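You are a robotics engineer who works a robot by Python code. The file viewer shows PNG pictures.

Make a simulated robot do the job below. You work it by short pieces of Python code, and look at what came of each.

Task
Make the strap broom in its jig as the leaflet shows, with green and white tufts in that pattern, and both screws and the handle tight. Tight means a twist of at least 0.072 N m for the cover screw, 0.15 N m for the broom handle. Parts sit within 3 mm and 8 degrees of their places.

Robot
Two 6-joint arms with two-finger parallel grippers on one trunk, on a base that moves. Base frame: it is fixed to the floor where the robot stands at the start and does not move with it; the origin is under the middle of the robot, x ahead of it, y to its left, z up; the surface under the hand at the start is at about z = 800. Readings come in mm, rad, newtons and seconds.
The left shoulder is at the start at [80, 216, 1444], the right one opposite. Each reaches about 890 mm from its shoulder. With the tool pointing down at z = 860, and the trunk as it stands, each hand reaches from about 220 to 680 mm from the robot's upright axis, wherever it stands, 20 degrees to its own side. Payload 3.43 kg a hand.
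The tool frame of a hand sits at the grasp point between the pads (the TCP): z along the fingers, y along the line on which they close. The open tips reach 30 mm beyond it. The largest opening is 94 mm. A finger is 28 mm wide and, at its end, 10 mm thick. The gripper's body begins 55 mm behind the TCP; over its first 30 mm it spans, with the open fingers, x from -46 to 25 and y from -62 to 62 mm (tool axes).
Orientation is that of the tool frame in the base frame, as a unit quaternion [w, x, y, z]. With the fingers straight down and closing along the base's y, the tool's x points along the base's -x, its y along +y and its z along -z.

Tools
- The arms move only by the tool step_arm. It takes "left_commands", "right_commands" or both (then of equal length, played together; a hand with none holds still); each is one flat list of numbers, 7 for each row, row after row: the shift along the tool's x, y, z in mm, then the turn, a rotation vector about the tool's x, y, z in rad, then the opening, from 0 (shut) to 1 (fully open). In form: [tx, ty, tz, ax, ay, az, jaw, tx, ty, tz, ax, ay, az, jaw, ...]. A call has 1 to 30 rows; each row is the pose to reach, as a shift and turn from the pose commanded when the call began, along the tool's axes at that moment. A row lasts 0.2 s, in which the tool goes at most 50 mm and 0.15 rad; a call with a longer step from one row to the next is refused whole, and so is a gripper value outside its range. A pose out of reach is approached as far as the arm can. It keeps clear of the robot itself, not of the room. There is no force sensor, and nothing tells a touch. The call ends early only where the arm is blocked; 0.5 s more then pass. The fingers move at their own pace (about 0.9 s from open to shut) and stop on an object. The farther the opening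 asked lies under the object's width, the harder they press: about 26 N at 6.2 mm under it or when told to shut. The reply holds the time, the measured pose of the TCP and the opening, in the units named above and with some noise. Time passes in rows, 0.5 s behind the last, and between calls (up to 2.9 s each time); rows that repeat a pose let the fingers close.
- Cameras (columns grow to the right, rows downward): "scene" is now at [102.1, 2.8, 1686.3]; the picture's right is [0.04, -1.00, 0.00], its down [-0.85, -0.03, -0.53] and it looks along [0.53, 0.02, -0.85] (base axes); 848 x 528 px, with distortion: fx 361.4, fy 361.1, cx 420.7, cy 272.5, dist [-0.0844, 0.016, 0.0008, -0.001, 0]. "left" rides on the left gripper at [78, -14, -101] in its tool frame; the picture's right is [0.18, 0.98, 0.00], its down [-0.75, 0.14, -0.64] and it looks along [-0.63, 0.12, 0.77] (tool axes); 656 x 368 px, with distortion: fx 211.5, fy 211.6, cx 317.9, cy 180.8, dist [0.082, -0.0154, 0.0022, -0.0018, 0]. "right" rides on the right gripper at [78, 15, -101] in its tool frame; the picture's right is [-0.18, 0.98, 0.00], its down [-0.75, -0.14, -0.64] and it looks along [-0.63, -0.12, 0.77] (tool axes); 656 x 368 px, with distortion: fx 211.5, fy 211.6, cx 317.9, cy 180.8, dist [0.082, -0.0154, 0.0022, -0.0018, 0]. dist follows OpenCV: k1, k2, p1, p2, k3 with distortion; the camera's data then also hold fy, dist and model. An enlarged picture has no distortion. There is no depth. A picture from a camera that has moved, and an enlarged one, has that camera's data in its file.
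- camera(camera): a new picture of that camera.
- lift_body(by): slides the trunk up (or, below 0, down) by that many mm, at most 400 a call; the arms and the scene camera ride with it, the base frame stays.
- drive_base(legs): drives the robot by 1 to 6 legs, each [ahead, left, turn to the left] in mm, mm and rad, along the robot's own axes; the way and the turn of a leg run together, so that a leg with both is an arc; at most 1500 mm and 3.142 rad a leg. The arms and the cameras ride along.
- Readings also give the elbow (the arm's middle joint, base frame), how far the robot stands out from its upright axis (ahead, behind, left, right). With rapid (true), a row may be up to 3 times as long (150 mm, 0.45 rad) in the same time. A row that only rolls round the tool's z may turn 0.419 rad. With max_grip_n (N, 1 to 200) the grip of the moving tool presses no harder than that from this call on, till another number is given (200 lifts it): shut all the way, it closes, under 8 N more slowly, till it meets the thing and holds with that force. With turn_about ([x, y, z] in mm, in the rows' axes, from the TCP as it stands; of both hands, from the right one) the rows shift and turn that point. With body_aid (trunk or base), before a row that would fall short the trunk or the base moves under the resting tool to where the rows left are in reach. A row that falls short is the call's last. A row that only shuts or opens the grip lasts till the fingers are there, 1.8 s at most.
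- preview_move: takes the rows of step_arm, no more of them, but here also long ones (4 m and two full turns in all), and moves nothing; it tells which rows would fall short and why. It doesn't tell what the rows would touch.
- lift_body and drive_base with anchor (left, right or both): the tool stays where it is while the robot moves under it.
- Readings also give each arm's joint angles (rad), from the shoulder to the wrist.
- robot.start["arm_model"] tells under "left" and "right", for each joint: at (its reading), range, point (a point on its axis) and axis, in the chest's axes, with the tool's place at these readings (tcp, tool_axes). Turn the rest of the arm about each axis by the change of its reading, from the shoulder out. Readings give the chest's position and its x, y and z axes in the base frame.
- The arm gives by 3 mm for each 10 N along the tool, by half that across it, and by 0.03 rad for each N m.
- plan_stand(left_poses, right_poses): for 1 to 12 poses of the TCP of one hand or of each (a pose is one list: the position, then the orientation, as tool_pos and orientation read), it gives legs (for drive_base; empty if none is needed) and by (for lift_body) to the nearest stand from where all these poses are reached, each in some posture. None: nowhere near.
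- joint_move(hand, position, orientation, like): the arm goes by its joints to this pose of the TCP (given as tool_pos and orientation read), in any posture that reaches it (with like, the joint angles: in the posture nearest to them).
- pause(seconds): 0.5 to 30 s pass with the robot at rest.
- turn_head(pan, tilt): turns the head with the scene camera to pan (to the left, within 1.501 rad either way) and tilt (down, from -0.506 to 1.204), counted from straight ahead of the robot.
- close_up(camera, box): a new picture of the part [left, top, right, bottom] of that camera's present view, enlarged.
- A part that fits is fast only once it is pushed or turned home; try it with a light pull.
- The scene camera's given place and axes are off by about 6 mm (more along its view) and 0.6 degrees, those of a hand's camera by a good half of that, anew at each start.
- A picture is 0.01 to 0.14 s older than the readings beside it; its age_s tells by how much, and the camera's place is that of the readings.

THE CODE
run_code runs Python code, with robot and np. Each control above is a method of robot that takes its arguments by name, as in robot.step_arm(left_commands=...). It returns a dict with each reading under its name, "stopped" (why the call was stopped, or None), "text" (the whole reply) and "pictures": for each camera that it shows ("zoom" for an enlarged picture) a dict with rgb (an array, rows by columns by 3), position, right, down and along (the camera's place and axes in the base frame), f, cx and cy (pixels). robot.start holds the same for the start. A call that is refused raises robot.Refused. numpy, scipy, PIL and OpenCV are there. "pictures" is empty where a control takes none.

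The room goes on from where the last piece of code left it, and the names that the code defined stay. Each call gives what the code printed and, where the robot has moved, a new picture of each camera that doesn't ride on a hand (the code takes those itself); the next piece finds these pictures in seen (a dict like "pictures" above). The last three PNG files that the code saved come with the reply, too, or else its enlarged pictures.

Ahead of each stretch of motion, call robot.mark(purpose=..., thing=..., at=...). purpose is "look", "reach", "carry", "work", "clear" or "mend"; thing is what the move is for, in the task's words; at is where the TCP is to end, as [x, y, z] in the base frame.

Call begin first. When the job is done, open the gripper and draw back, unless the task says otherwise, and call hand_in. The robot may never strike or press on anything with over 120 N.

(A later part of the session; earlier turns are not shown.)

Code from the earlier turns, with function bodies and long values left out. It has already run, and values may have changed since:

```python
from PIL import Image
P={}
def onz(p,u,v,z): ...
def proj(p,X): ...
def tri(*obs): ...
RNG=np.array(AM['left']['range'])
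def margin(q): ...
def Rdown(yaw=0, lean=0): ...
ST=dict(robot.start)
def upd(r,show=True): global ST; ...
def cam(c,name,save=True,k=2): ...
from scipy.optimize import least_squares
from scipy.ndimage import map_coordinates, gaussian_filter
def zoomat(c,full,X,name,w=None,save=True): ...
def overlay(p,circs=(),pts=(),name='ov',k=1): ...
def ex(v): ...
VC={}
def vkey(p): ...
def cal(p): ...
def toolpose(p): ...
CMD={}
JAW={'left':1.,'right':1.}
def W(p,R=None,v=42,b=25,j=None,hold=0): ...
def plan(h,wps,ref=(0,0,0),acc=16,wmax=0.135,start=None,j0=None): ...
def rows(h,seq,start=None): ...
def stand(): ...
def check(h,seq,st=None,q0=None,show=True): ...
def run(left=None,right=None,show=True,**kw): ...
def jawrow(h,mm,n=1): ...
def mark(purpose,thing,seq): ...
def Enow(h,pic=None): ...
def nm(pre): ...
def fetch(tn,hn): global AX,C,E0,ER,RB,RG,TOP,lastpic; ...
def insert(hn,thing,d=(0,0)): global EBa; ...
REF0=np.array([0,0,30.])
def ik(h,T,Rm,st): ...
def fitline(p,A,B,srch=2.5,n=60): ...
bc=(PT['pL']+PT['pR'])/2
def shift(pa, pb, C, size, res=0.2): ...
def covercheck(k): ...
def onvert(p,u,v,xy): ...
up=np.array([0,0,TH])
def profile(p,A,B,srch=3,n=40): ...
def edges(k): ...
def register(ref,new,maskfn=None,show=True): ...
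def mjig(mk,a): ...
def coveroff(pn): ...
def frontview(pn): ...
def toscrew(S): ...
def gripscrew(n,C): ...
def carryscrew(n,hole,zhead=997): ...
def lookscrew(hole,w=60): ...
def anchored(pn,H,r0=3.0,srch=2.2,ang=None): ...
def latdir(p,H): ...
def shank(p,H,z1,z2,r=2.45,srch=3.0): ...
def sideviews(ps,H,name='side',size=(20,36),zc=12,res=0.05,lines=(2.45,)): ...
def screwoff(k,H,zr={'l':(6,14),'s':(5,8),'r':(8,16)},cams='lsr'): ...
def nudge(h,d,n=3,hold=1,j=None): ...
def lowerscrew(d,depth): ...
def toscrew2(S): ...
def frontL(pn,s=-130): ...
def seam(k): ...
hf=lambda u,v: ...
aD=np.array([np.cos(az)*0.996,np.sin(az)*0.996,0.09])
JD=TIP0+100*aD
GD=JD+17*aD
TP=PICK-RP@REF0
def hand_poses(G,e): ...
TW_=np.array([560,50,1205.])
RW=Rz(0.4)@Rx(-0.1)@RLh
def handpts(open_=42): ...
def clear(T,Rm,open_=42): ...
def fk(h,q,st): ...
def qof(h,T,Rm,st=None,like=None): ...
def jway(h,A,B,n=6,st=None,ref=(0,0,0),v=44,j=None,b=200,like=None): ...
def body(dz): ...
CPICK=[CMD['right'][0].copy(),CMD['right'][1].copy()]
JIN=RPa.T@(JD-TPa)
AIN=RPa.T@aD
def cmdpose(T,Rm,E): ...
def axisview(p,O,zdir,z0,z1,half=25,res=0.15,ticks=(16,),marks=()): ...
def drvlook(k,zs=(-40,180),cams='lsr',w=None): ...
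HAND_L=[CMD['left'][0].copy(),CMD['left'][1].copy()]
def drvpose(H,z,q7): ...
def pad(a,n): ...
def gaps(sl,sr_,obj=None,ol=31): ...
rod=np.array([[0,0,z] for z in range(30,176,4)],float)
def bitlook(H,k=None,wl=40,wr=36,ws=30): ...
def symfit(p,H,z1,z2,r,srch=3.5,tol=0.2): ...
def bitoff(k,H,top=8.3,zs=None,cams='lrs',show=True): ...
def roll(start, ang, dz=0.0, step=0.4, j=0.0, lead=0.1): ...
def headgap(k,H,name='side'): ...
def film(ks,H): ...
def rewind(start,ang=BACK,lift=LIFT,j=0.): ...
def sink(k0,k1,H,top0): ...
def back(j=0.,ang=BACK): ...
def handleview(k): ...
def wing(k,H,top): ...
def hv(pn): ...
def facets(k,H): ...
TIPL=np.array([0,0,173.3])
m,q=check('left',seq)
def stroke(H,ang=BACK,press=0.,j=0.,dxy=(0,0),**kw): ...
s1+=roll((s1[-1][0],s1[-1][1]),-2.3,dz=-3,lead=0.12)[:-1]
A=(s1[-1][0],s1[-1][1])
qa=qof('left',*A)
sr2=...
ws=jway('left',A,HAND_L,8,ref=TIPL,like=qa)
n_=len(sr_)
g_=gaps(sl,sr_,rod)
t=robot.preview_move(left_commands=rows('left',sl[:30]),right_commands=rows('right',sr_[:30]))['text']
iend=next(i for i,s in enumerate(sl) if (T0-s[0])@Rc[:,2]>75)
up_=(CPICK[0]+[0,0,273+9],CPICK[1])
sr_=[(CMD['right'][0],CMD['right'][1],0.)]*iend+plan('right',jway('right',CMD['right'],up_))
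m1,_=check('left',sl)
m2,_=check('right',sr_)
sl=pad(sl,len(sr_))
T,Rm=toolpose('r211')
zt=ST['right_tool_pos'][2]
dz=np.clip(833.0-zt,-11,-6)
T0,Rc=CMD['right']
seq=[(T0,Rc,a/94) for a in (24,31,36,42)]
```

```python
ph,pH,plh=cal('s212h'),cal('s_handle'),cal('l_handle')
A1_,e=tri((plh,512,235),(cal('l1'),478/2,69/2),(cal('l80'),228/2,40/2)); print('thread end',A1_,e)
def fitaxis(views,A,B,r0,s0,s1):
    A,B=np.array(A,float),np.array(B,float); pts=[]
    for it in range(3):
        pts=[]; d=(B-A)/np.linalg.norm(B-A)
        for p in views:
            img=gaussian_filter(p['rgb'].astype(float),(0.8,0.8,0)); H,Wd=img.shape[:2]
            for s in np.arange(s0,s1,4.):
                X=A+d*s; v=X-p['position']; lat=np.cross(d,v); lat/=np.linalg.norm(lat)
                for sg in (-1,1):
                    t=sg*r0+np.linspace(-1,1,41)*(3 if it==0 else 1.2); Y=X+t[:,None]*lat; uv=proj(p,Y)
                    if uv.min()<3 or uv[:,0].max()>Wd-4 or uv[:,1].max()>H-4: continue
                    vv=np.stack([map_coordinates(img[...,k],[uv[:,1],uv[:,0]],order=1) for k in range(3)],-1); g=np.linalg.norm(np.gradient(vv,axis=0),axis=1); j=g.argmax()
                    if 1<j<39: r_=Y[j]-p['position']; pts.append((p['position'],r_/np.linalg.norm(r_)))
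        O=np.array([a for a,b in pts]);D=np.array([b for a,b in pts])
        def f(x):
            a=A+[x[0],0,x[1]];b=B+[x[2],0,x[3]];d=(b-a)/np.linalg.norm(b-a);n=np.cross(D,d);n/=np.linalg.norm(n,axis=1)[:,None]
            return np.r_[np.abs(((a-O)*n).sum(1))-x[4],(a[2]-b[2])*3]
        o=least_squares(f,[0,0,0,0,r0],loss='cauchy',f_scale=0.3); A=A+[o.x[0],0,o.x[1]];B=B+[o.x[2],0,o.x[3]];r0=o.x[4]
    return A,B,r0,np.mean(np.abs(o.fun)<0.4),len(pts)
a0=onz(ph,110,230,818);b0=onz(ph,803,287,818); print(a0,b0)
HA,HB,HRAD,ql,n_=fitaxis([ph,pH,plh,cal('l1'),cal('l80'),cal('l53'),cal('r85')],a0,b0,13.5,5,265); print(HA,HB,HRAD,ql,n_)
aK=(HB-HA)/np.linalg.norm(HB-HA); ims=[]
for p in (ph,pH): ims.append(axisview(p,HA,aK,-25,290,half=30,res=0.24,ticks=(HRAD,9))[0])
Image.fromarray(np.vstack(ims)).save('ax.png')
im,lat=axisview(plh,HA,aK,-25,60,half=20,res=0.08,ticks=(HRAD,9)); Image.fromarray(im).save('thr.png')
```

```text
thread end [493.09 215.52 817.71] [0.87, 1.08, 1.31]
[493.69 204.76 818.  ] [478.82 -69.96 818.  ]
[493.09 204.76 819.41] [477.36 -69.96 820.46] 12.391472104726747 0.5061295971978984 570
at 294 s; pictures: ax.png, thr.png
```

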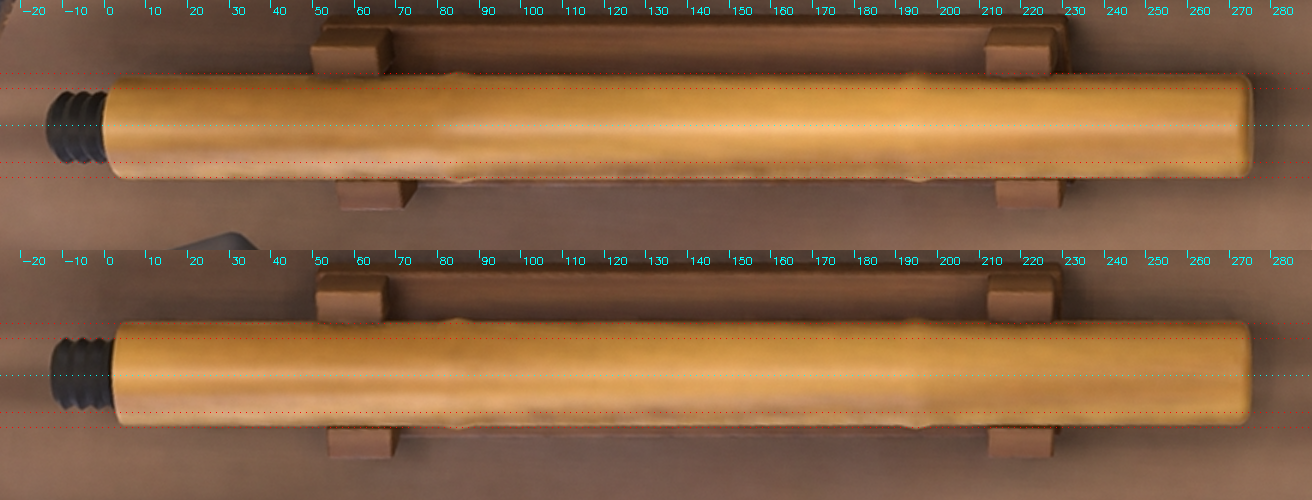

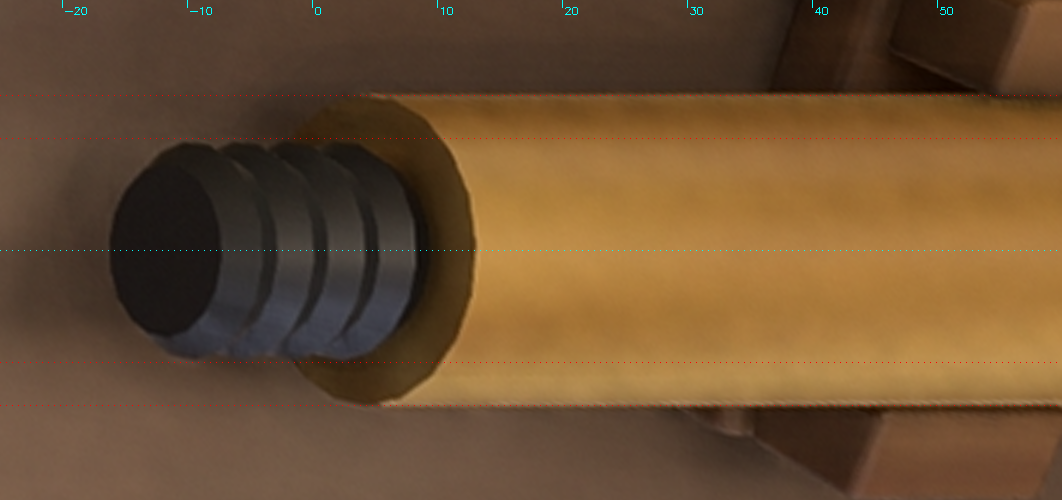

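```python
import inspect
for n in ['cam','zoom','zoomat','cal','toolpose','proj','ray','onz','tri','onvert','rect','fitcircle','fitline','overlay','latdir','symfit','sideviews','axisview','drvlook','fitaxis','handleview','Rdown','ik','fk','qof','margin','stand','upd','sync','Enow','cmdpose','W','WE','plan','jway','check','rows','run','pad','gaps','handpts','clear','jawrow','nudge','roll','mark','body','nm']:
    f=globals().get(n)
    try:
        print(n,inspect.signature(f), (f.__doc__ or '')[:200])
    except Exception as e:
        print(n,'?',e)
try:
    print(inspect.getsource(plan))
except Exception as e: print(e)
print(CMD,JAW)
print({k:v for k,v in ST.items() if k not in('text','pictures')})
p=cam('scene','s_h0',True)
```

```text
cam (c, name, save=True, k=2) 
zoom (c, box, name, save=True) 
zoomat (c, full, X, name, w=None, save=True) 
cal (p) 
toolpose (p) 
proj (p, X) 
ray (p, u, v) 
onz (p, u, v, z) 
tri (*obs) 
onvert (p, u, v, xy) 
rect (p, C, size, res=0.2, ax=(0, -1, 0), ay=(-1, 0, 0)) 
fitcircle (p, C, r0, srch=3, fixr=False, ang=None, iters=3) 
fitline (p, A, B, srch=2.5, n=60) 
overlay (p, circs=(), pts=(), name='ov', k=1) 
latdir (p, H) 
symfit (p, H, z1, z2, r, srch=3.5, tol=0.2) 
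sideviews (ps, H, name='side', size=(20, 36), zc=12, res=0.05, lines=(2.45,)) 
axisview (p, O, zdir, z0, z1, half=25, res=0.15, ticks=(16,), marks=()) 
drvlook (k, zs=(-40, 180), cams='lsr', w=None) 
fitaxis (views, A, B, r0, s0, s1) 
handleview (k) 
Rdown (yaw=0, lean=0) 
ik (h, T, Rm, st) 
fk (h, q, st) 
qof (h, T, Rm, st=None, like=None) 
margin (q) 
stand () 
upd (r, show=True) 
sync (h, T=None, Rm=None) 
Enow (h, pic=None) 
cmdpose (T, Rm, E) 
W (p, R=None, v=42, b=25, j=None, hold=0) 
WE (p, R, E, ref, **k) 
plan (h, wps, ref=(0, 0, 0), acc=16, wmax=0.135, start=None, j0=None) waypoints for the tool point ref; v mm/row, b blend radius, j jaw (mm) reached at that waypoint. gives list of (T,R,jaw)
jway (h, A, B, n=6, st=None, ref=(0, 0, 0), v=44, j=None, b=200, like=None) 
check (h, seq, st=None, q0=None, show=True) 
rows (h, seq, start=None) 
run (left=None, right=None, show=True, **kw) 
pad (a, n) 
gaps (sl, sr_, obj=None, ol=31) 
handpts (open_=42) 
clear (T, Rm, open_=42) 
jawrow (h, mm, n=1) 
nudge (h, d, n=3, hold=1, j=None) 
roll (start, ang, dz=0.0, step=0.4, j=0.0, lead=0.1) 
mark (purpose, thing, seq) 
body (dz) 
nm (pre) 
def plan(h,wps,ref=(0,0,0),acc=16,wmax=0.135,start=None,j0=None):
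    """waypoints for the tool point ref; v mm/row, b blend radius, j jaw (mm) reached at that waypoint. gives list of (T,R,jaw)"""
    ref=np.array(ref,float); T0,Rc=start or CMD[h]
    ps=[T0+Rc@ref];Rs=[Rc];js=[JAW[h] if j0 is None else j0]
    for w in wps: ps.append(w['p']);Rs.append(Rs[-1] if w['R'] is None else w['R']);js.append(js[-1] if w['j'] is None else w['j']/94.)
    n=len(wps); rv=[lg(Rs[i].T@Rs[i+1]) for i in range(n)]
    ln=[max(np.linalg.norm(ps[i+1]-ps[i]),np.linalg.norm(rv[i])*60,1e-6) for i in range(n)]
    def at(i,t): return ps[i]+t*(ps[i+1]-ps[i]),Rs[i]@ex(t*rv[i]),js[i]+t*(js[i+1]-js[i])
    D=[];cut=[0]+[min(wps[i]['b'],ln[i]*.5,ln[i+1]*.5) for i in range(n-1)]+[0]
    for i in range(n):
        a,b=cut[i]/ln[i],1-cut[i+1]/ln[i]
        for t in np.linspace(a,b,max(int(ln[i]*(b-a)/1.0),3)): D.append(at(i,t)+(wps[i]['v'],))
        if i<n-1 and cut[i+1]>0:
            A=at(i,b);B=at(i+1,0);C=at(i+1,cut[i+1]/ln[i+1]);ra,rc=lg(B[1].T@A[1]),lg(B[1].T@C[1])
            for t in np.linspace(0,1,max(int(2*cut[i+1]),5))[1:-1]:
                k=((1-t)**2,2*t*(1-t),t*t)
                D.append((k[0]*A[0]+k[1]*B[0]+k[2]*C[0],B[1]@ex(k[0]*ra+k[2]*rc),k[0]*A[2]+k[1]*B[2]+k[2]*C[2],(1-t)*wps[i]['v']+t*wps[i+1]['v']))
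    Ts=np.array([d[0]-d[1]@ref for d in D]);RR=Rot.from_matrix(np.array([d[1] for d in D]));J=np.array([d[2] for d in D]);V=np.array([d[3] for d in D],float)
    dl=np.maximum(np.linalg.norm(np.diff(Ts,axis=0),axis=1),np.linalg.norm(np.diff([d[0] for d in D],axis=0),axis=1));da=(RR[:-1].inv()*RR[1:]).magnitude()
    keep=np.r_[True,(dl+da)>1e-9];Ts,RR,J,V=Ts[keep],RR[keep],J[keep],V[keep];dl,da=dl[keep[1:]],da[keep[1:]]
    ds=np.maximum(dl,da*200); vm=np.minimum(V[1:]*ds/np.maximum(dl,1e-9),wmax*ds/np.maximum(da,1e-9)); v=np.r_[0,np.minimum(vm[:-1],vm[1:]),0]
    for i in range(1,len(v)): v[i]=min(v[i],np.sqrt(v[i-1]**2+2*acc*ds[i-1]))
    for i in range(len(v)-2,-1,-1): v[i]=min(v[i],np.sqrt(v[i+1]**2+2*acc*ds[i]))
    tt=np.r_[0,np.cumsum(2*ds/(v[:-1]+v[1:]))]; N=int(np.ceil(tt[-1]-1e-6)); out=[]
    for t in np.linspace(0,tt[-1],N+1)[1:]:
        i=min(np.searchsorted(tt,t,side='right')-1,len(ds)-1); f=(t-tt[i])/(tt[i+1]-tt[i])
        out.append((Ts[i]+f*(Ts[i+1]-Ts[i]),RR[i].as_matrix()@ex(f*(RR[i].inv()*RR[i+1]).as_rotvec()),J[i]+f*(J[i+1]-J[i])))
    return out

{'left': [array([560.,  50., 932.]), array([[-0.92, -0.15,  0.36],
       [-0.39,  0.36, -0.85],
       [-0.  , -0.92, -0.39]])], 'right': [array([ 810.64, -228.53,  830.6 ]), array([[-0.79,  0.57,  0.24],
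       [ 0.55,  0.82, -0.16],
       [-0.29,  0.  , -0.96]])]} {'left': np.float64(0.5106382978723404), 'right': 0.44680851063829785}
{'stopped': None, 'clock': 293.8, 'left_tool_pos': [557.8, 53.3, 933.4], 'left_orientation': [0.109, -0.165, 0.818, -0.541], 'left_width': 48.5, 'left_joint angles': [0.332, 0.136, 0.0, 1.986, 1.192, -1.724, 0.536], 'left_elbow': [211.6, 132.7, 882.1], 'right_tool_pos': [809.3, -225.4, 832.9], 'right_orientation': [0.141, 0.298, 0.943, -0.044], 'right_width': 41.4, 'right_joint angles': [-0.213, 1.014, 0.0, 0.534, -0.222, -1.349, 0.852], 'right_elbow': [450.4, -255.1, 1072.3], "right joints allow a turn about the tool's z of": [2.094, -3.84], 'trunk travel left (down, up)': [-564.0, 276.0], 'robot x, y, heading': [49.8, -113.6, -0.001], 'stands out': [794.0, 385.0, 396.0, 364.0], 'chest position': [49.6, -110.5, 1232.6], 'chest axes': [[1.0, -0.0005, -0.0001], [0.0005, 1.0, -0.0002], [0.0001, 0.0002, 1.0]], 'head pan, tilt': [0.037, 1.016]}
at 294 s; pictures: s_h0.png
```

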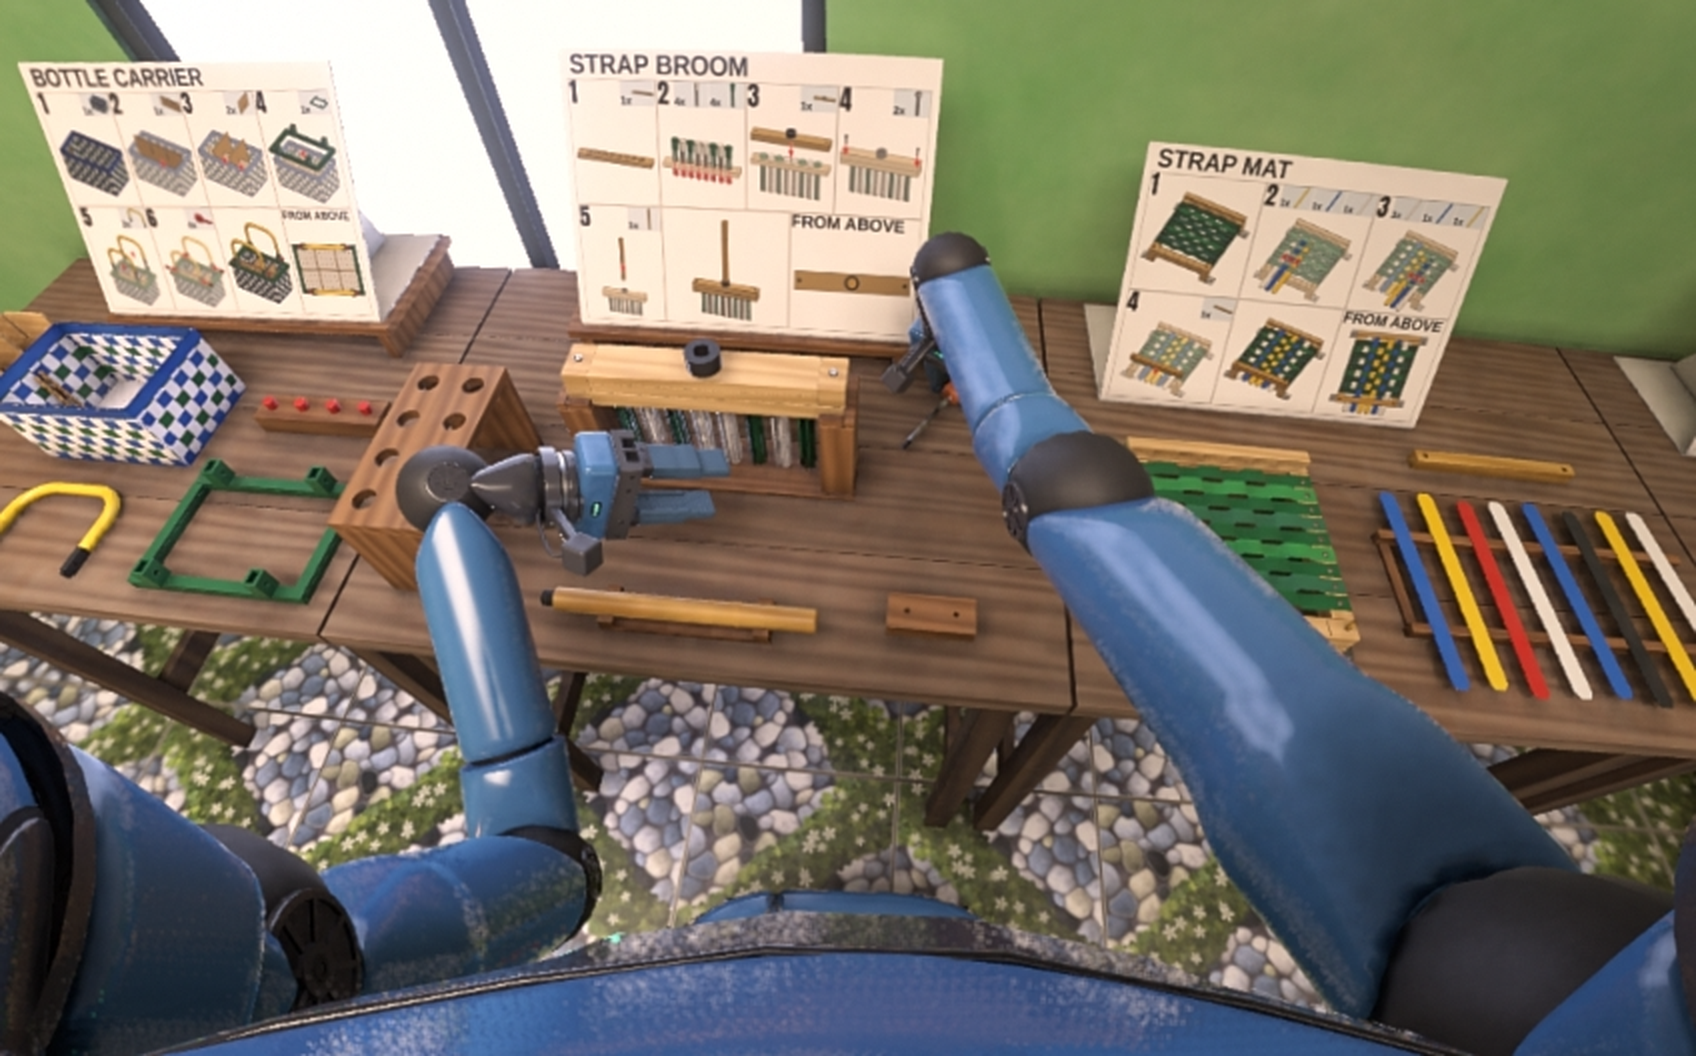

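```python
np.set_printoptions(precision=2,suppress=True,linewidth=170)
SK=bc+[0.3,-1.0,44.4]; print('socket',SK,RNG)
st0=stand(); print(st0)
for dx,dy in ((0,0),(0,30),(0,60),(0,90),(0,111),(-23,111),(-10,90),(20,0),(30,0)):
    st=(st0[0]+dx,st0[1]+dy,0,1505.6); out=[]
    for z in (1200,1220,1235,1250):
        s,m=ik('right',np.r_[SK[:2],z],Rdown(0,0),st)
        if s:
            q=max(s,key=lambda a:margin(a)[:6].min()); out.append((z,round(m),round(margin(q)[:6].min(),3),int(margin(q)[:6].argmin())))
        else: out.append((z,round(m),None))
    print(dx,dy,out, q if s else '')
```

```text
socket [690.83  52.49 978.89] [[-1.87  1.87]
 [-1.15  2.16]
 [ 0.    0.  ]
 [ 0.03  2.57]
 [-2.86  2.86]
 [-2.01  2.01]
 [-3.    3.  ]]
(49.6, -110.5, np.float64(-0.0004999999583333395), 1232.6)
0 0 [(1200, -1, None), (1220, 2, np.float64(0.329), 3), (1235, 3, np.float64(0.31), 5), (1250, 5, np.float64(0.27), 5)] [-0.59  1.28  0.    0.45 -0.   -1.74  0.59]
0 30 [(1200, 15, np.float64(0.245), 5), (1220, 18, np.float64(0.196), 5), (1235, 20, np.float64(0.162), 5), (1250, 21, np.float64(0.131), 5)] [-0.56  1.16  0.    0.72 -0.   -1.88  0.56]
0 60 [(1200, 30, np.float64(0.155), 5), (1220, 33, np.float64(0.11), 5), (1235, 35, np.float64(0.078), 5), (1250, 36, np.float64(0.049), 5)] [-0.52  1.09  0.    0.87 -0.   -1.96  0.52]
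0 90 [(1200, 45, np.float64(0.09), 5), (1220, 47, np.float64(0.047), 5), (1235, 49, np.float64(0.016), 5), (1250, 50, np.float64(-0.014), 5)] [-0.47  1.03  0.    0.99 -0.   -2.02  0.47]
0 111 [(1200, 54, np.float64(0.053), 5), (1220, 57, np.float64(0.01), 5), (1235, 58, np.float64(-0.02), 5), (1250, 60, np.float64(-0.05), 5)] [-0.44  0.99  0.    1.06 -0.   -2.06  0.44]
-23 111 [(1200, 33, np.float64(0.141), 5), (1220, 36, np.float64(0.097), 5), (1235, 38, np.float64(0.066), 5), (1250, 39, np.float64(0.036), 5)] [-0.43  1.07  0.    0.9  -0.   -1.97  0.43]
-10 90 [(1200, 36, np.float64(0.129), 5), (1220, 39, np.float64(0.085), 5), (1235, 40, np.float64(0.054), 5), (1250, 42, np.float64(0.024), 5)] [-0.47  1.06  0.    0.92 -0.   -1.98  0.47]
20 0 [(1200, 15, np.float64(0.244), 5), (1220, 18, np.float64(0.195), 5), (1235, 20, np.float64(0.161), 5), (1250, 21, np.float64(0.13), 5)] [-0.61  1.16  0.    0.72 -0.   -1.88  0.61]
30 0 [(1200, 24, np.float64(0.192), 5), (1220, 26, np.float64(0.146), 5), (1235, 28, np.float64(0.114), 5), (1250, 29, np.float64(0.084), 5)] [-0.62  1.12  0.    0.81 -0.   -1.92  0.62]
at 294 s; pictures: none, as the robot has not moved
```

```python
stH=(st0[0],st0[1]+45,0,1505.6)
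yawK=np.arctan2(-aK[1],-aK[0]); print(yawK,aK)
sG=140; G=HA+aK*sG; print(G)
for lean in (0,-0.15,0.15):
    Rp=Rdown(yawK,lean); Tp=G-Rp[:,2]*19
    s,m=ik('left',Tp,Rp,stH); print('pick',lean,m,[ (q,margin(q).min().round(2)) for q in s])
def Rhold(psi,lean=0):
    z=np.array([np.cos(psi),-np.sin(psi),0]); x=np.array([0,0,1.]); R_=np.c_[x,np.cross(z,x),z]; return R_@ex(np.array([0,1.,0])*lean)
for psi in (0.3,0.6,0.8,1.0,1.2,1.4):
    Rh=Rhold(psi); Th=SK+[0,0,sG+12-3]-Rh[:,2]*19
    s,m=ik('left',Th,Rh,stH); print('hold',psi,round(m),[ (q,margin(q).min().round(2)) for q in s if margin(q).min()>0])
for yaw in np.arange(-3,3.2,0.5):
    s,m=ik('right',np.r_[SK[:2],1225],Rdown(yaw,0),stH); q=max(s,key=lambda a:margin(a)[:6].min()); print(yaw,round(m),q)
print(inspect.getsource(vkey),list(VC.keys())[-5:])
```

```text
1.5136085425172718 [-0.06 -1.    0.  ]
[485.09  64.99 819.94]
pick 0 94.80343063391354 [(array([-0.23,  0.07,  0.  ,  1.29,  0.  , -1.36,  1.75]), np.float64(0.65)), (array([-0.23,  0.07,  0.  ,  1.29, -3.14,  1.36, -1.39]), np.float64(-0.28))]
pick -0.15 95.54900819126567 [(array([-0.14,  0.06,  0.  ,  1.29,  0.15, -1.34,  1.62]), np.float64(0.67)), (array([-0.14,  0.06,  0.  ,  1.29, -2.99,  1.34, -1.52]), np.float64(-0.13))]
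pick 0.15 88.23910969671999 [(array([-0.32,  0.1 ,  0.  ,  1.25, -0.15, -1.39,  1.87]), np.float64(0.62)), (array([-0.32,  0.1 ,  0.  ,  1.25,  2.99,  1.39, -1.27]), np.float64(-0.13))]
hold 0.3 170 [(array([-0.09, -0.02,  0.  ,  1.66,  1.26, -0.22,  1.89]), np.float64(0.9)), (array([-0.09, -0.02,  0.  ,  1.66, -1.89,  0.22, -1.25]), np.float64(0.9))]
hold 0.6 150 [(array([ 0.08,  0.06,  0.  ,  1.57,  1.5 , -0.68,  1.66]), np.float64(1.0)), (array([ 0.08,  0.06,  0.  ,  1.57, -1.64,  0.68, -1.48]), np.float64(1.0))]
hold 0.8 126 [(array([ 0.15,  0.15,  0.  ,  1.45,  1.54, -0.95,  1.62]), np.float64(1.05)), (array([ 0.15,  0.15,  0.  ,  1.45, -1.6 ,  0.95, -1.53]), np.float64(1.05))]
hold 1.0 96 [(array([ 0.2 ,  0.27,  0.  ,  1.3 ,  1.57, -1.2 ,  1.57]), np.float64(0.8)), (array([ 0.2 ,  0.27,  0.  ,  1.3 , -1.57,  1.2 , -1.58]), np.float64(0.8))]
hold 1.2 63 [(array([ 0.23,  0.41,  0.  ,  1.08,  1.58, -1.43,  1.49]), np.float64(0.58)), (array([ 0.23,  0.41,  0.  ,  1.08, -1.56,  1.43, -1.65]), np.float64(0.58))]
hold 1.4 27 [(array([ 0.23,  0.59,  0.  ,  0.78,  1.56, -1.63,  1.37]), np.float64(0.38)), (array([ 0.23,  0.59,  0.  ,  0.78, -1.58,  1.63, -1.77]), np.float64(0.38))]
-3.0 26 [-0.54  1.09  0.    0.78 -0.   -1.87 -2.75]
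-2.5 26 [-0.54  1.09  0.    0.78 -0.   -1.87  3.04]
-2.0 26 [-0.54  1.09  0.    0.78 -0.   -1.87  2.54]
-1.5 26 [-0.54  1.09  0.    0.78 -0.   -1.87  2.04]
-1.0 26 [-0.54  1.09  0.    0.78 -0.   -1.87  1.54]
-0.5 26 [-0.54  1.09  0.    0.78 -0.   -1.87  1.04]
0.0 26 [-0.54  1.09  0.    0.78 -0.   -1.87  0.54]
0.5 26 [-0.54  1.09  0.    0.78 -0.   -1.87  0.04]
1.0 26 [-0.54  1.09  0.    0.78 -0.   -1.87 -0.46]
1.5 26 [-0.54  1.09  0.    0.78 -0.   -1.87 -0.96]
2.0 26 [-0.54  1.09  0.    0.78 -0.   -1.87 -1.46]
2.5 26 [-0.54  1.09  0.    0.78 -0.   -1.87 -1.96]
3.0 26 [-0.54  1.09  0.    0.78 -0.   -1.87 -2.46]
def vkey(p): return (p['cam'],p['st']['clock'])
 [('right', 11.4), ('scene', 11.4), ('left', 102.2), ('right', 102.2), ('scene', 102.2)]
at 294 s; pictures: none, as the robot has not moved
```

```python
robot.mark(purpose='clear',thing='screwdriver',at=[809.,-225.,1106.])
body(273)
robot.mark(purpose='reach',thing='broom handle',at=[485.,65.,839.])
c0=np.array(ST['chest position']); E0={h:Enow(h) for h in CMD}
r=robot.drive_base(legs=[[0,45,0]]); upd(r)
c1=np.array(ST['chest position']); print(c1-c0,stand(),r['text'][:300])
for h in CMD: CMD[h][0]=CMD[h][0]+np.r_[(c1-c0)[:2],0]; print(h,E0[h],Enow(h))
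p=cam('scene','s_h1',True)
```

```text
None [50.3, -110.2, 1502.5] [('left', array([-0.4 ,  3.7 ,  1.2 ,  0.3 ,  3.54, -1.17])), ('right', array([-1.14,  2.93,  0.3 , -2.89, -4.45, -0.91]))]
t 299.2 stopped: None
  left [ 559.8  102.9 1205.6] [0.109, -0.166, 0.816, -0.542] w 48.5 q [0.333, 0.141, 0.0, 1.991, 1.194, -1.728, 0.545]
  right [ 809.4 -177.5 1105.3] [0.141, 0.297, 0.943, -0.047] w 41.4 q [-0.213, 1.011, 0.0, 0.55, -0.222, -1.36, 0.848]
  base [48.4, -64.4, 0.0] chest [50.5, -59.4, 1502.7]
[ 0.2 50.8  0.2] (50.5, -59.4, np.float64(-0.001299999267667409), 1502.7) clock: 299.2
left_tool_pos: [559.8, 102.9, 1205.6]
left_orientation: [0.109, -0.166, 0.816, -0.542]
left_width: 48.5
left_joint angles: [0.333, 0.141, 0.0, 1.991, 1.194, -1.728, 0.545]
left_elbow: [213.8, 177.5, 1147.6]
right_tool_pos: [809.4, -177.5, 1105.3]
right_orientation: [0.141, 0.297, 0.943,
left [-0.4   3.7   1.2   0.3   3.54 -1.17] [-0.4   2.1   0.6  -2.09  1.35  0.02]
right [-1.14  2.93  0.3  -2.89 -4.45 -0.91] [-1.44  0.23  1.7  -8.56 -2.67 -1.74]
at 299 s; pictures: scene, s_h1.png
```

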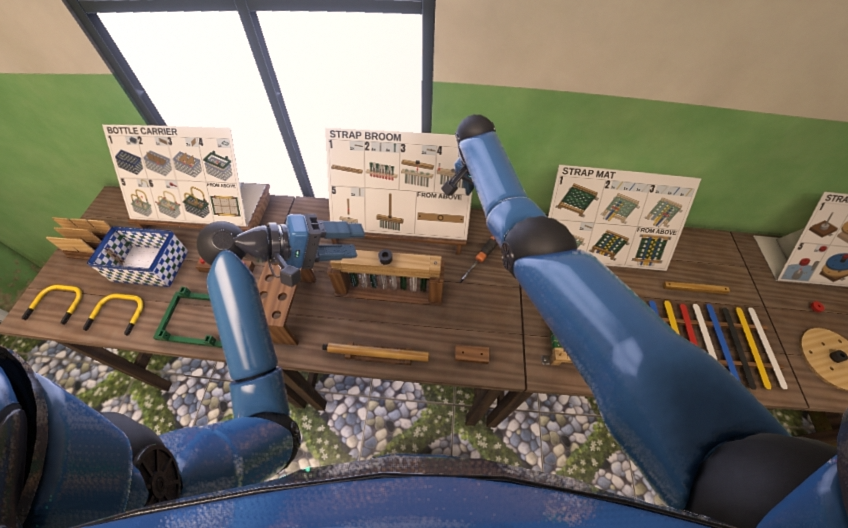

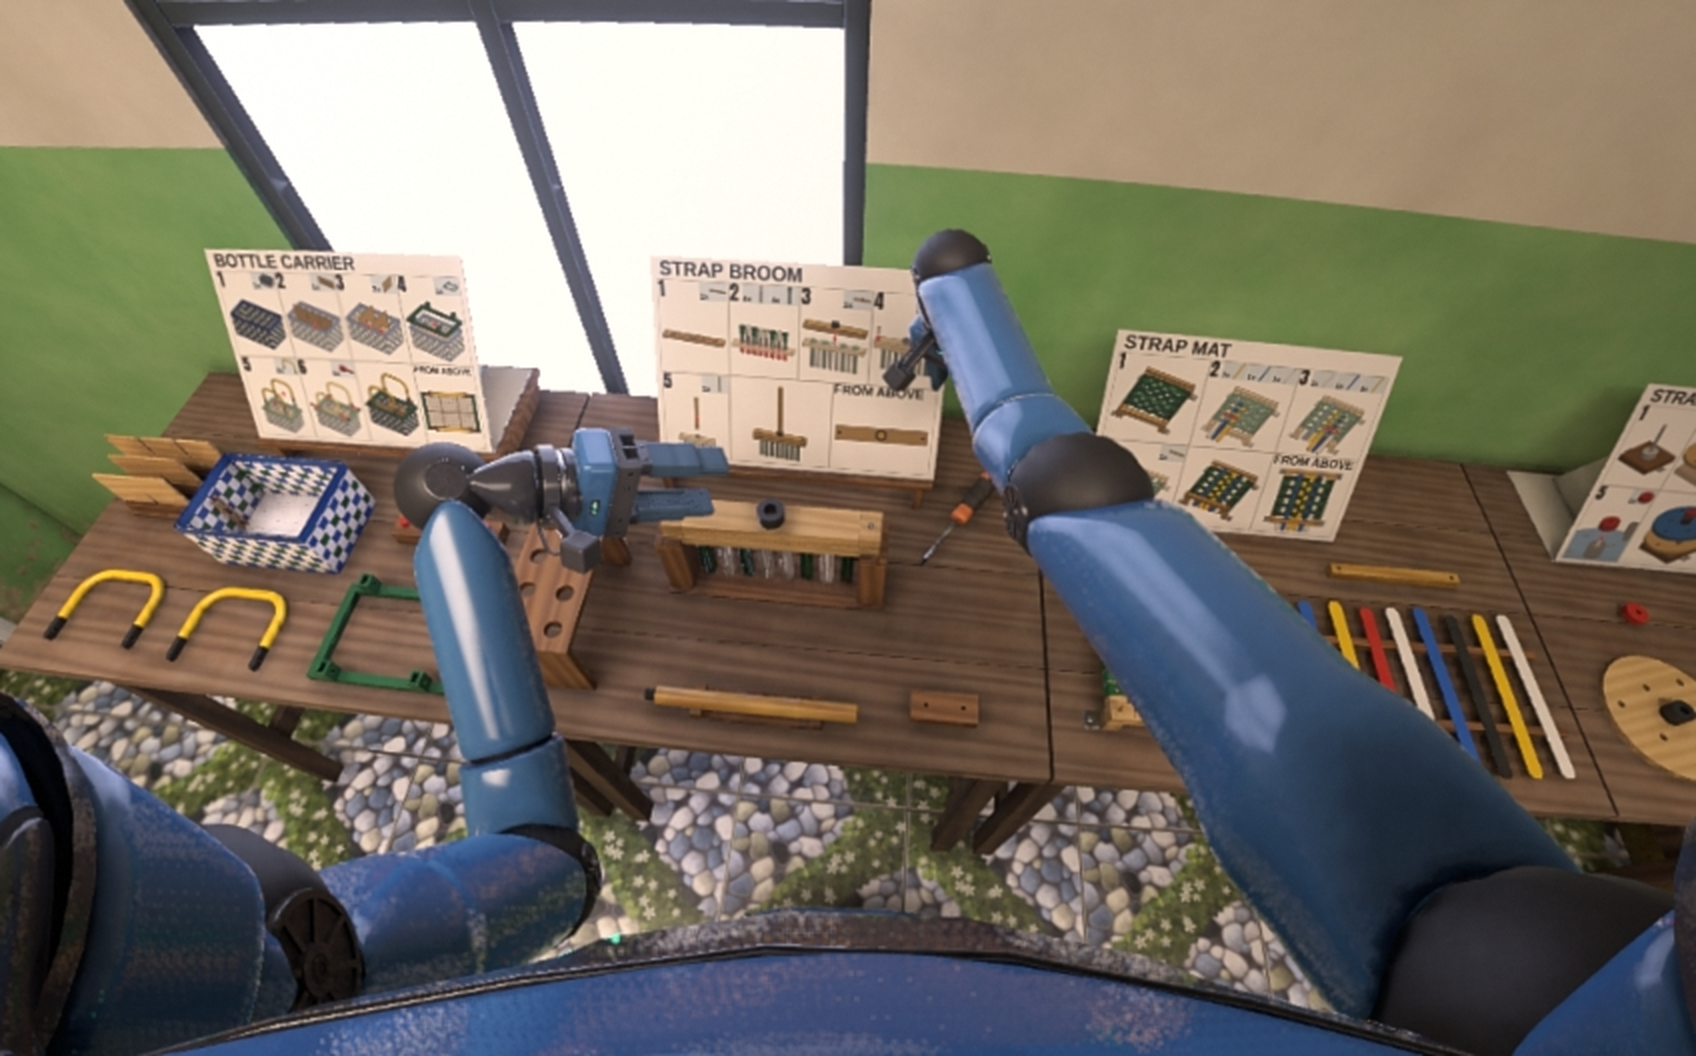

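```python
def Eavg(h,n=6):
    es=[]
    for i in range(n):
        cam(h,'tmp',False); es.append(Enow(h,'tmp'))
    return np.mean(es,0),np.std(es,0)
for h in CMD: print(h,*Eavg(h))
Rp=Rdown(yawK,0); Tp=G-Rp[:,2]*19
EL=Eavg('left')[0]; ER=Eavg('right')[0]
A=tuple(CMD['left']); B=cmdpose(Tp+[0,0,70],Rp,EL); B0=(B[0]+[0,0,50],B[1])
wl=jway('left',A,B0,n=5,b=40)+[W(B[0],B[1],v=25,j=44)]
sl=plan('left',wl); check('left',sl)
tang=np.array([np.sin(0.53),-np.cos(0.53),0]); TWR=np.r_[SK[:2],1228]+tang*105; RWR=Rdown(2.1,0)
wr=jway('right',tuple(CMD['right']),(TWR,RWR),n=5,j=60); sr_=plan('right',wr); check('right',sr_)
n=max(len(sl),len(sr_)); print(gaps(pad(sl,n),pad(sr_,n),ol=48))
for s in sl[::2]: print(s[0],s[1][:,2])
for s in sr_[::2]: print(s[0],s[1][:,2],clear(s[0],s[1]))
```

```text
left [-0.31  2.12  0.41 -2.8   1.42 -0.84] [0. 0. 0. 0. 0. 0.]
right [-1.42  0.49  1.6  -8.8  -3.87 -1.82] [0. 0. 0. 0. 0. 0.]
left 16 rows; reach margin 149.0 joint margins [1.56 1.18 9.   0.58 1.7  0.26 1.23] max jump 0.11 end q [-0.26  0.03  0.    1.57 -0.   -1.6   1.77]
right 22 rows; reach margin 7.2 joint margins [1.5  1.04 9.   0.47 2.65 0.15 1.27] max jump 0.13 end q [-0.37  1.13  0.    0.73 -0.   -1.85 -1.73]
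[193, 181, 175, 177, 183, 194, 210, 221, 235, 240, 241, 233, 224, 221, 223, 221, 214, 209, 204, 200, 197, 195]
[ 560.15   98.34 1198.5 ] [ 0.36 -0.84 -0.41]
[ 559.47   82.8  1156.89] [ 0.32 -0.78 -0.54]
[ 553.89   68.74 1112.09] [ 0.26 -0.69 -0.67]
[ 542.92   58.86 1068.85] [ 0.19 -0.58 -0.79]
[ 527.52   54.06 1028.77] [ 0.12 -0.43 -0.89]
[509.34  54.88 993.76] [ 0.06 -0.25 -0.97]
[490.48  60.93 963.64] [ 0.01 -0.05 -1.  ]
[485.4   62.87 916.07] [ 0.  0. -1.]
[ 810.22 -175.54 1105.36] [ 0.23 -0.16 -0.96] {'jig': 150.6, 'board': 204.3, 'sheet': 94.0, 'table': 273.8}
[ 806.33 -161.85 1116.34] [ 0.22 -0.14 -0.97] {'jig': 147.2, 'board': 214.1, 'sheet': 107.5, 'table': 283.3}
[ 801.76 -147.16 1128.25] [ 0.19 -0.12 -0.97] {'jig': 146.1, 'board': 226.3, 'sheet': 123.9, 'table': 294.3}
[ 796.57 -132.61 1140.29] [ 0.17 -0.11 -0.98] {'jig': 149.2, 'board': 239.9, 'sheet': 132.6, 'table': 306.0}
[ 790.78 -118.26 1152.42] [ 0.15 -0.09 -0.99] {'jig': 155.6, 'board': 253.4, 'sheet': 139.1, 'table': 318.6}
[ 784.39 -104.17 1164.66] [ 0.12 -0.07 -0.99] {'jig': 164.8, 'board': 267.5, 'sheet': 147.6, 'table': 331.6}
[ 777.44  -90.38 1176.99] [ 0.1  -0.05 -0.99] {'jig': 175.8, 'board': 282.2, 'sheet': 158.6, 'table': 345.0}
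[ 769.93  -76.96 1189.41] [ 0.08 -0.04 -1.  ] {'jig': 188.1, 'board': 294.5, 'sheet': 172.2, 'table': 358.2}
[ 761.9   -63.94 1201.9 ] [ 0.05 -0.02 -1.  ] {'jig': 200.3, 'board': 306.9, 'sheet': 187.9, 'table': 371.5}
[ 753.36  -51.36 1214.46] [ 0.03 -0.01 -1.  ] {'jig': 213.5, 'board': 319.7, 'sheet': 200.2, 'table': 385.0}
[ 745.21  -39.94 1226.13] [ 0. -0. -1.] {'jig': 226.0, 'board': 331.7, 'sheet': 213.7, 'table': 397.5}
at 299 s; pictures: none, as the robot has not moved
```

```python
robot.mark(purpose='reach',thing='broom handle',at=[round(float(x),1) for x in Tp])
r=run(left=sl,right=sr_)
cam('left','lk1',True); cam('right','rk1',True); cam('scene','sk1',False)
zoomat('left',P['lk1'],G,'lk1z',w=330,save=False)
p=cal('lk1'); 
print(fitaxis([cal('lk1z')],HA,HB,12.4,95,190))
```

```text
t 305.2 left [483.7  61.6 909.3] err [-1.7  -1.27  0.76] rot mrad [-1.27  5.63 -3.03] w 44.1 q [-0.24  0.02  0.    1.58  0.   -1.61  1.75] cz 1503.4
t 305.2 right [ 742.1  -38.8 1228.7] err [-1.81 -0.69  0.7 ] rot mrad [-5.72 -5.95 -3.9 ] w 65.3 q [-0.38  1.12  0.    0.74 -0.01 -1.86 -1.72] cz 1503.4
Traceback (most recent call last):
  File "code111", line 7, in <module>
    print(fitaxis([cal('lk1z')],HA,HB,12.4,95,190))
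          ~~~~~~~^^^^^^^^^^^^^^^^^^^^^^^^^^^^^^^^^
  File "code103", line 21, in fitaxis
    o=least_squares(f,[0,0,0,0,r0],loss='cauchy',f_scale=0.3); A=A+[o.x[0],0,o.x[1]];B=B+[o.x[2],0,o.x[3]];r0=o.x[4]
  File "code103", line 19, in f
    a=A+[x[0],0,x[1]];b=B+[x[2],0,x[3]];d=(b-a)/np.linalg.norm(b-a);n=np.cross(D,d);n/=np.linalg.norm(n,axis=1)[:,None]
                                                                      ~~~~~~~~^^^^^
ValueError: incompatible dimensions for cross product
(dimension must be 2 or 3)
at 305 s; pictures: scene, lk1.png, rk1.png
```

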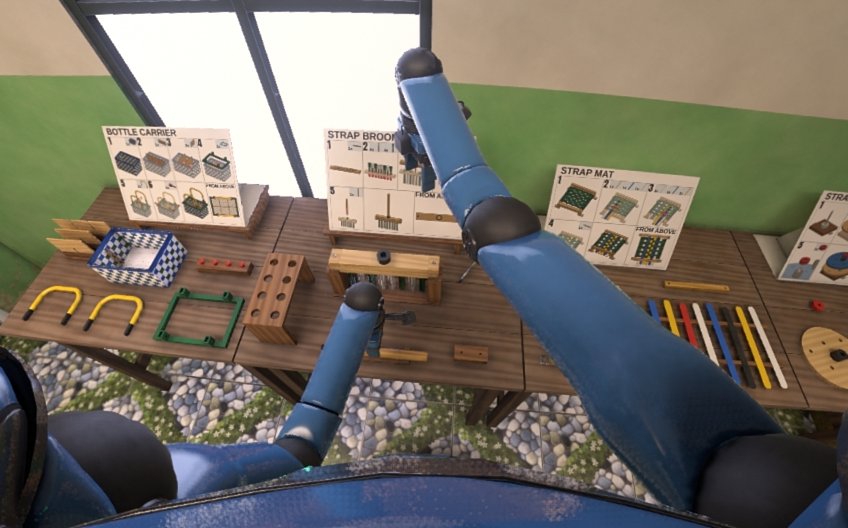

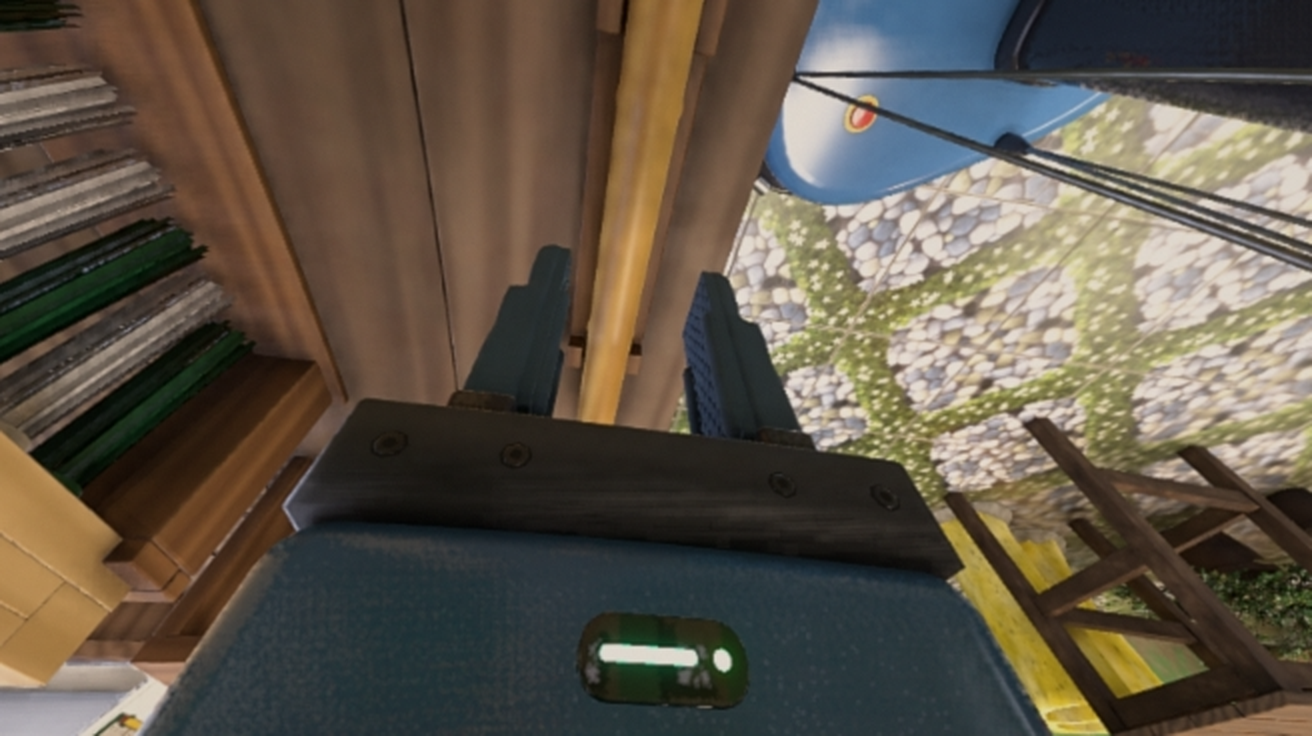

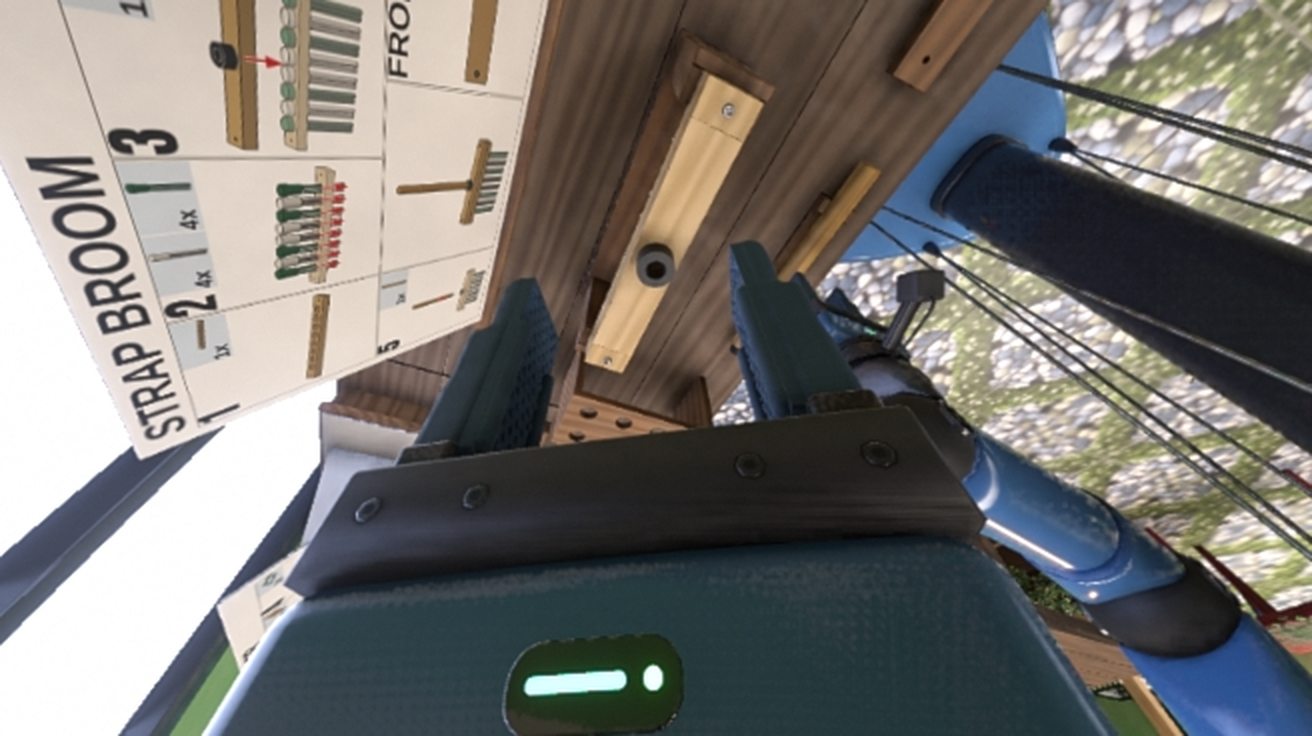

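```python
print(HA,HB,P['lk1z']['rgb'].shape,proj(cal('lk1z'),G),proj(cal('lk1'),G),proj(P['lk1'],G))
im,lat=axisview(cal('lk1'),HA,aK,30,250,half=30,res=0.2,ticks=(12.4,))
im2,lat=axisview(cal('lk1z'),HA,aK,30,250,half=30,res=0.2,ticks=(12.4,)); print(lat)
Image.fromarray(np.vstack([im,im2])).save('ax.png')
```

```text
[493.09 204.76 819.41] [477.36 -69.96 820.46] (373, 656, 3) [321.39 181.81] [313.59 117.4 ] [315.9  117.36]
[ 1.   -0.06 -0.06]
at 305 s; pictures: ax.png
```

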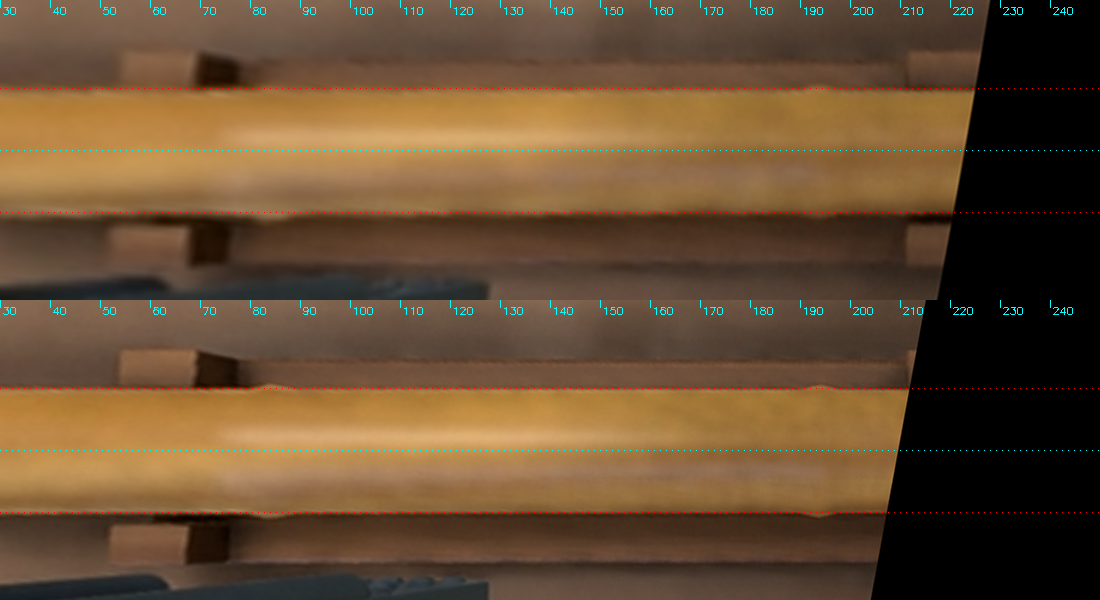

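```python
EL=Enow('left','lk1'); EL[3:]=0.6*EL[3:]+0.4*np.array([-2.8,1.4,-0.8]); print(EL)
B=cmdpose(Tp,Rp,EL)
sl=plan('left',[W(B[0],B[1],v=25)]); check('left',sl)
sl+= [(sl[-1][0],sl[-1][1],0.0)]
mark('reach','broom handle',sl)
r=run(left=sl,max_grip_n=30)
cam('left','lk2',True); cam('scene','sk2',False)
TL2,RL2=toolpose('lk2'); print('handle in tool',RL2.T@(G-TL2),RL2.T@aK)
```

```text
[-1.71 -1.24  0.72 -1.74  3.06 -3.02]
left 5 rows; reach margin 96.2 joint margins [1.63 1.18 9.   1.02 2.86 0.43 1.25] max jump 0.09 end q [-0.23  0.07  0.    1.29 -0.   -1.36  1.75]
t 307.5 left [486.5  63.4 840. ] err [-0.3  -2.83  1.78] rot mrad [-0.29  4.44 -5.22] w 23.7 q [-0.23  0.06  0.    1.31  0.   -1.37  1.74] cz 1503.4
handle in tool [-1.31  1.23 19.94] [ 1. -0. -0.]
at 308 s; pictures: scene, lk2.png
```

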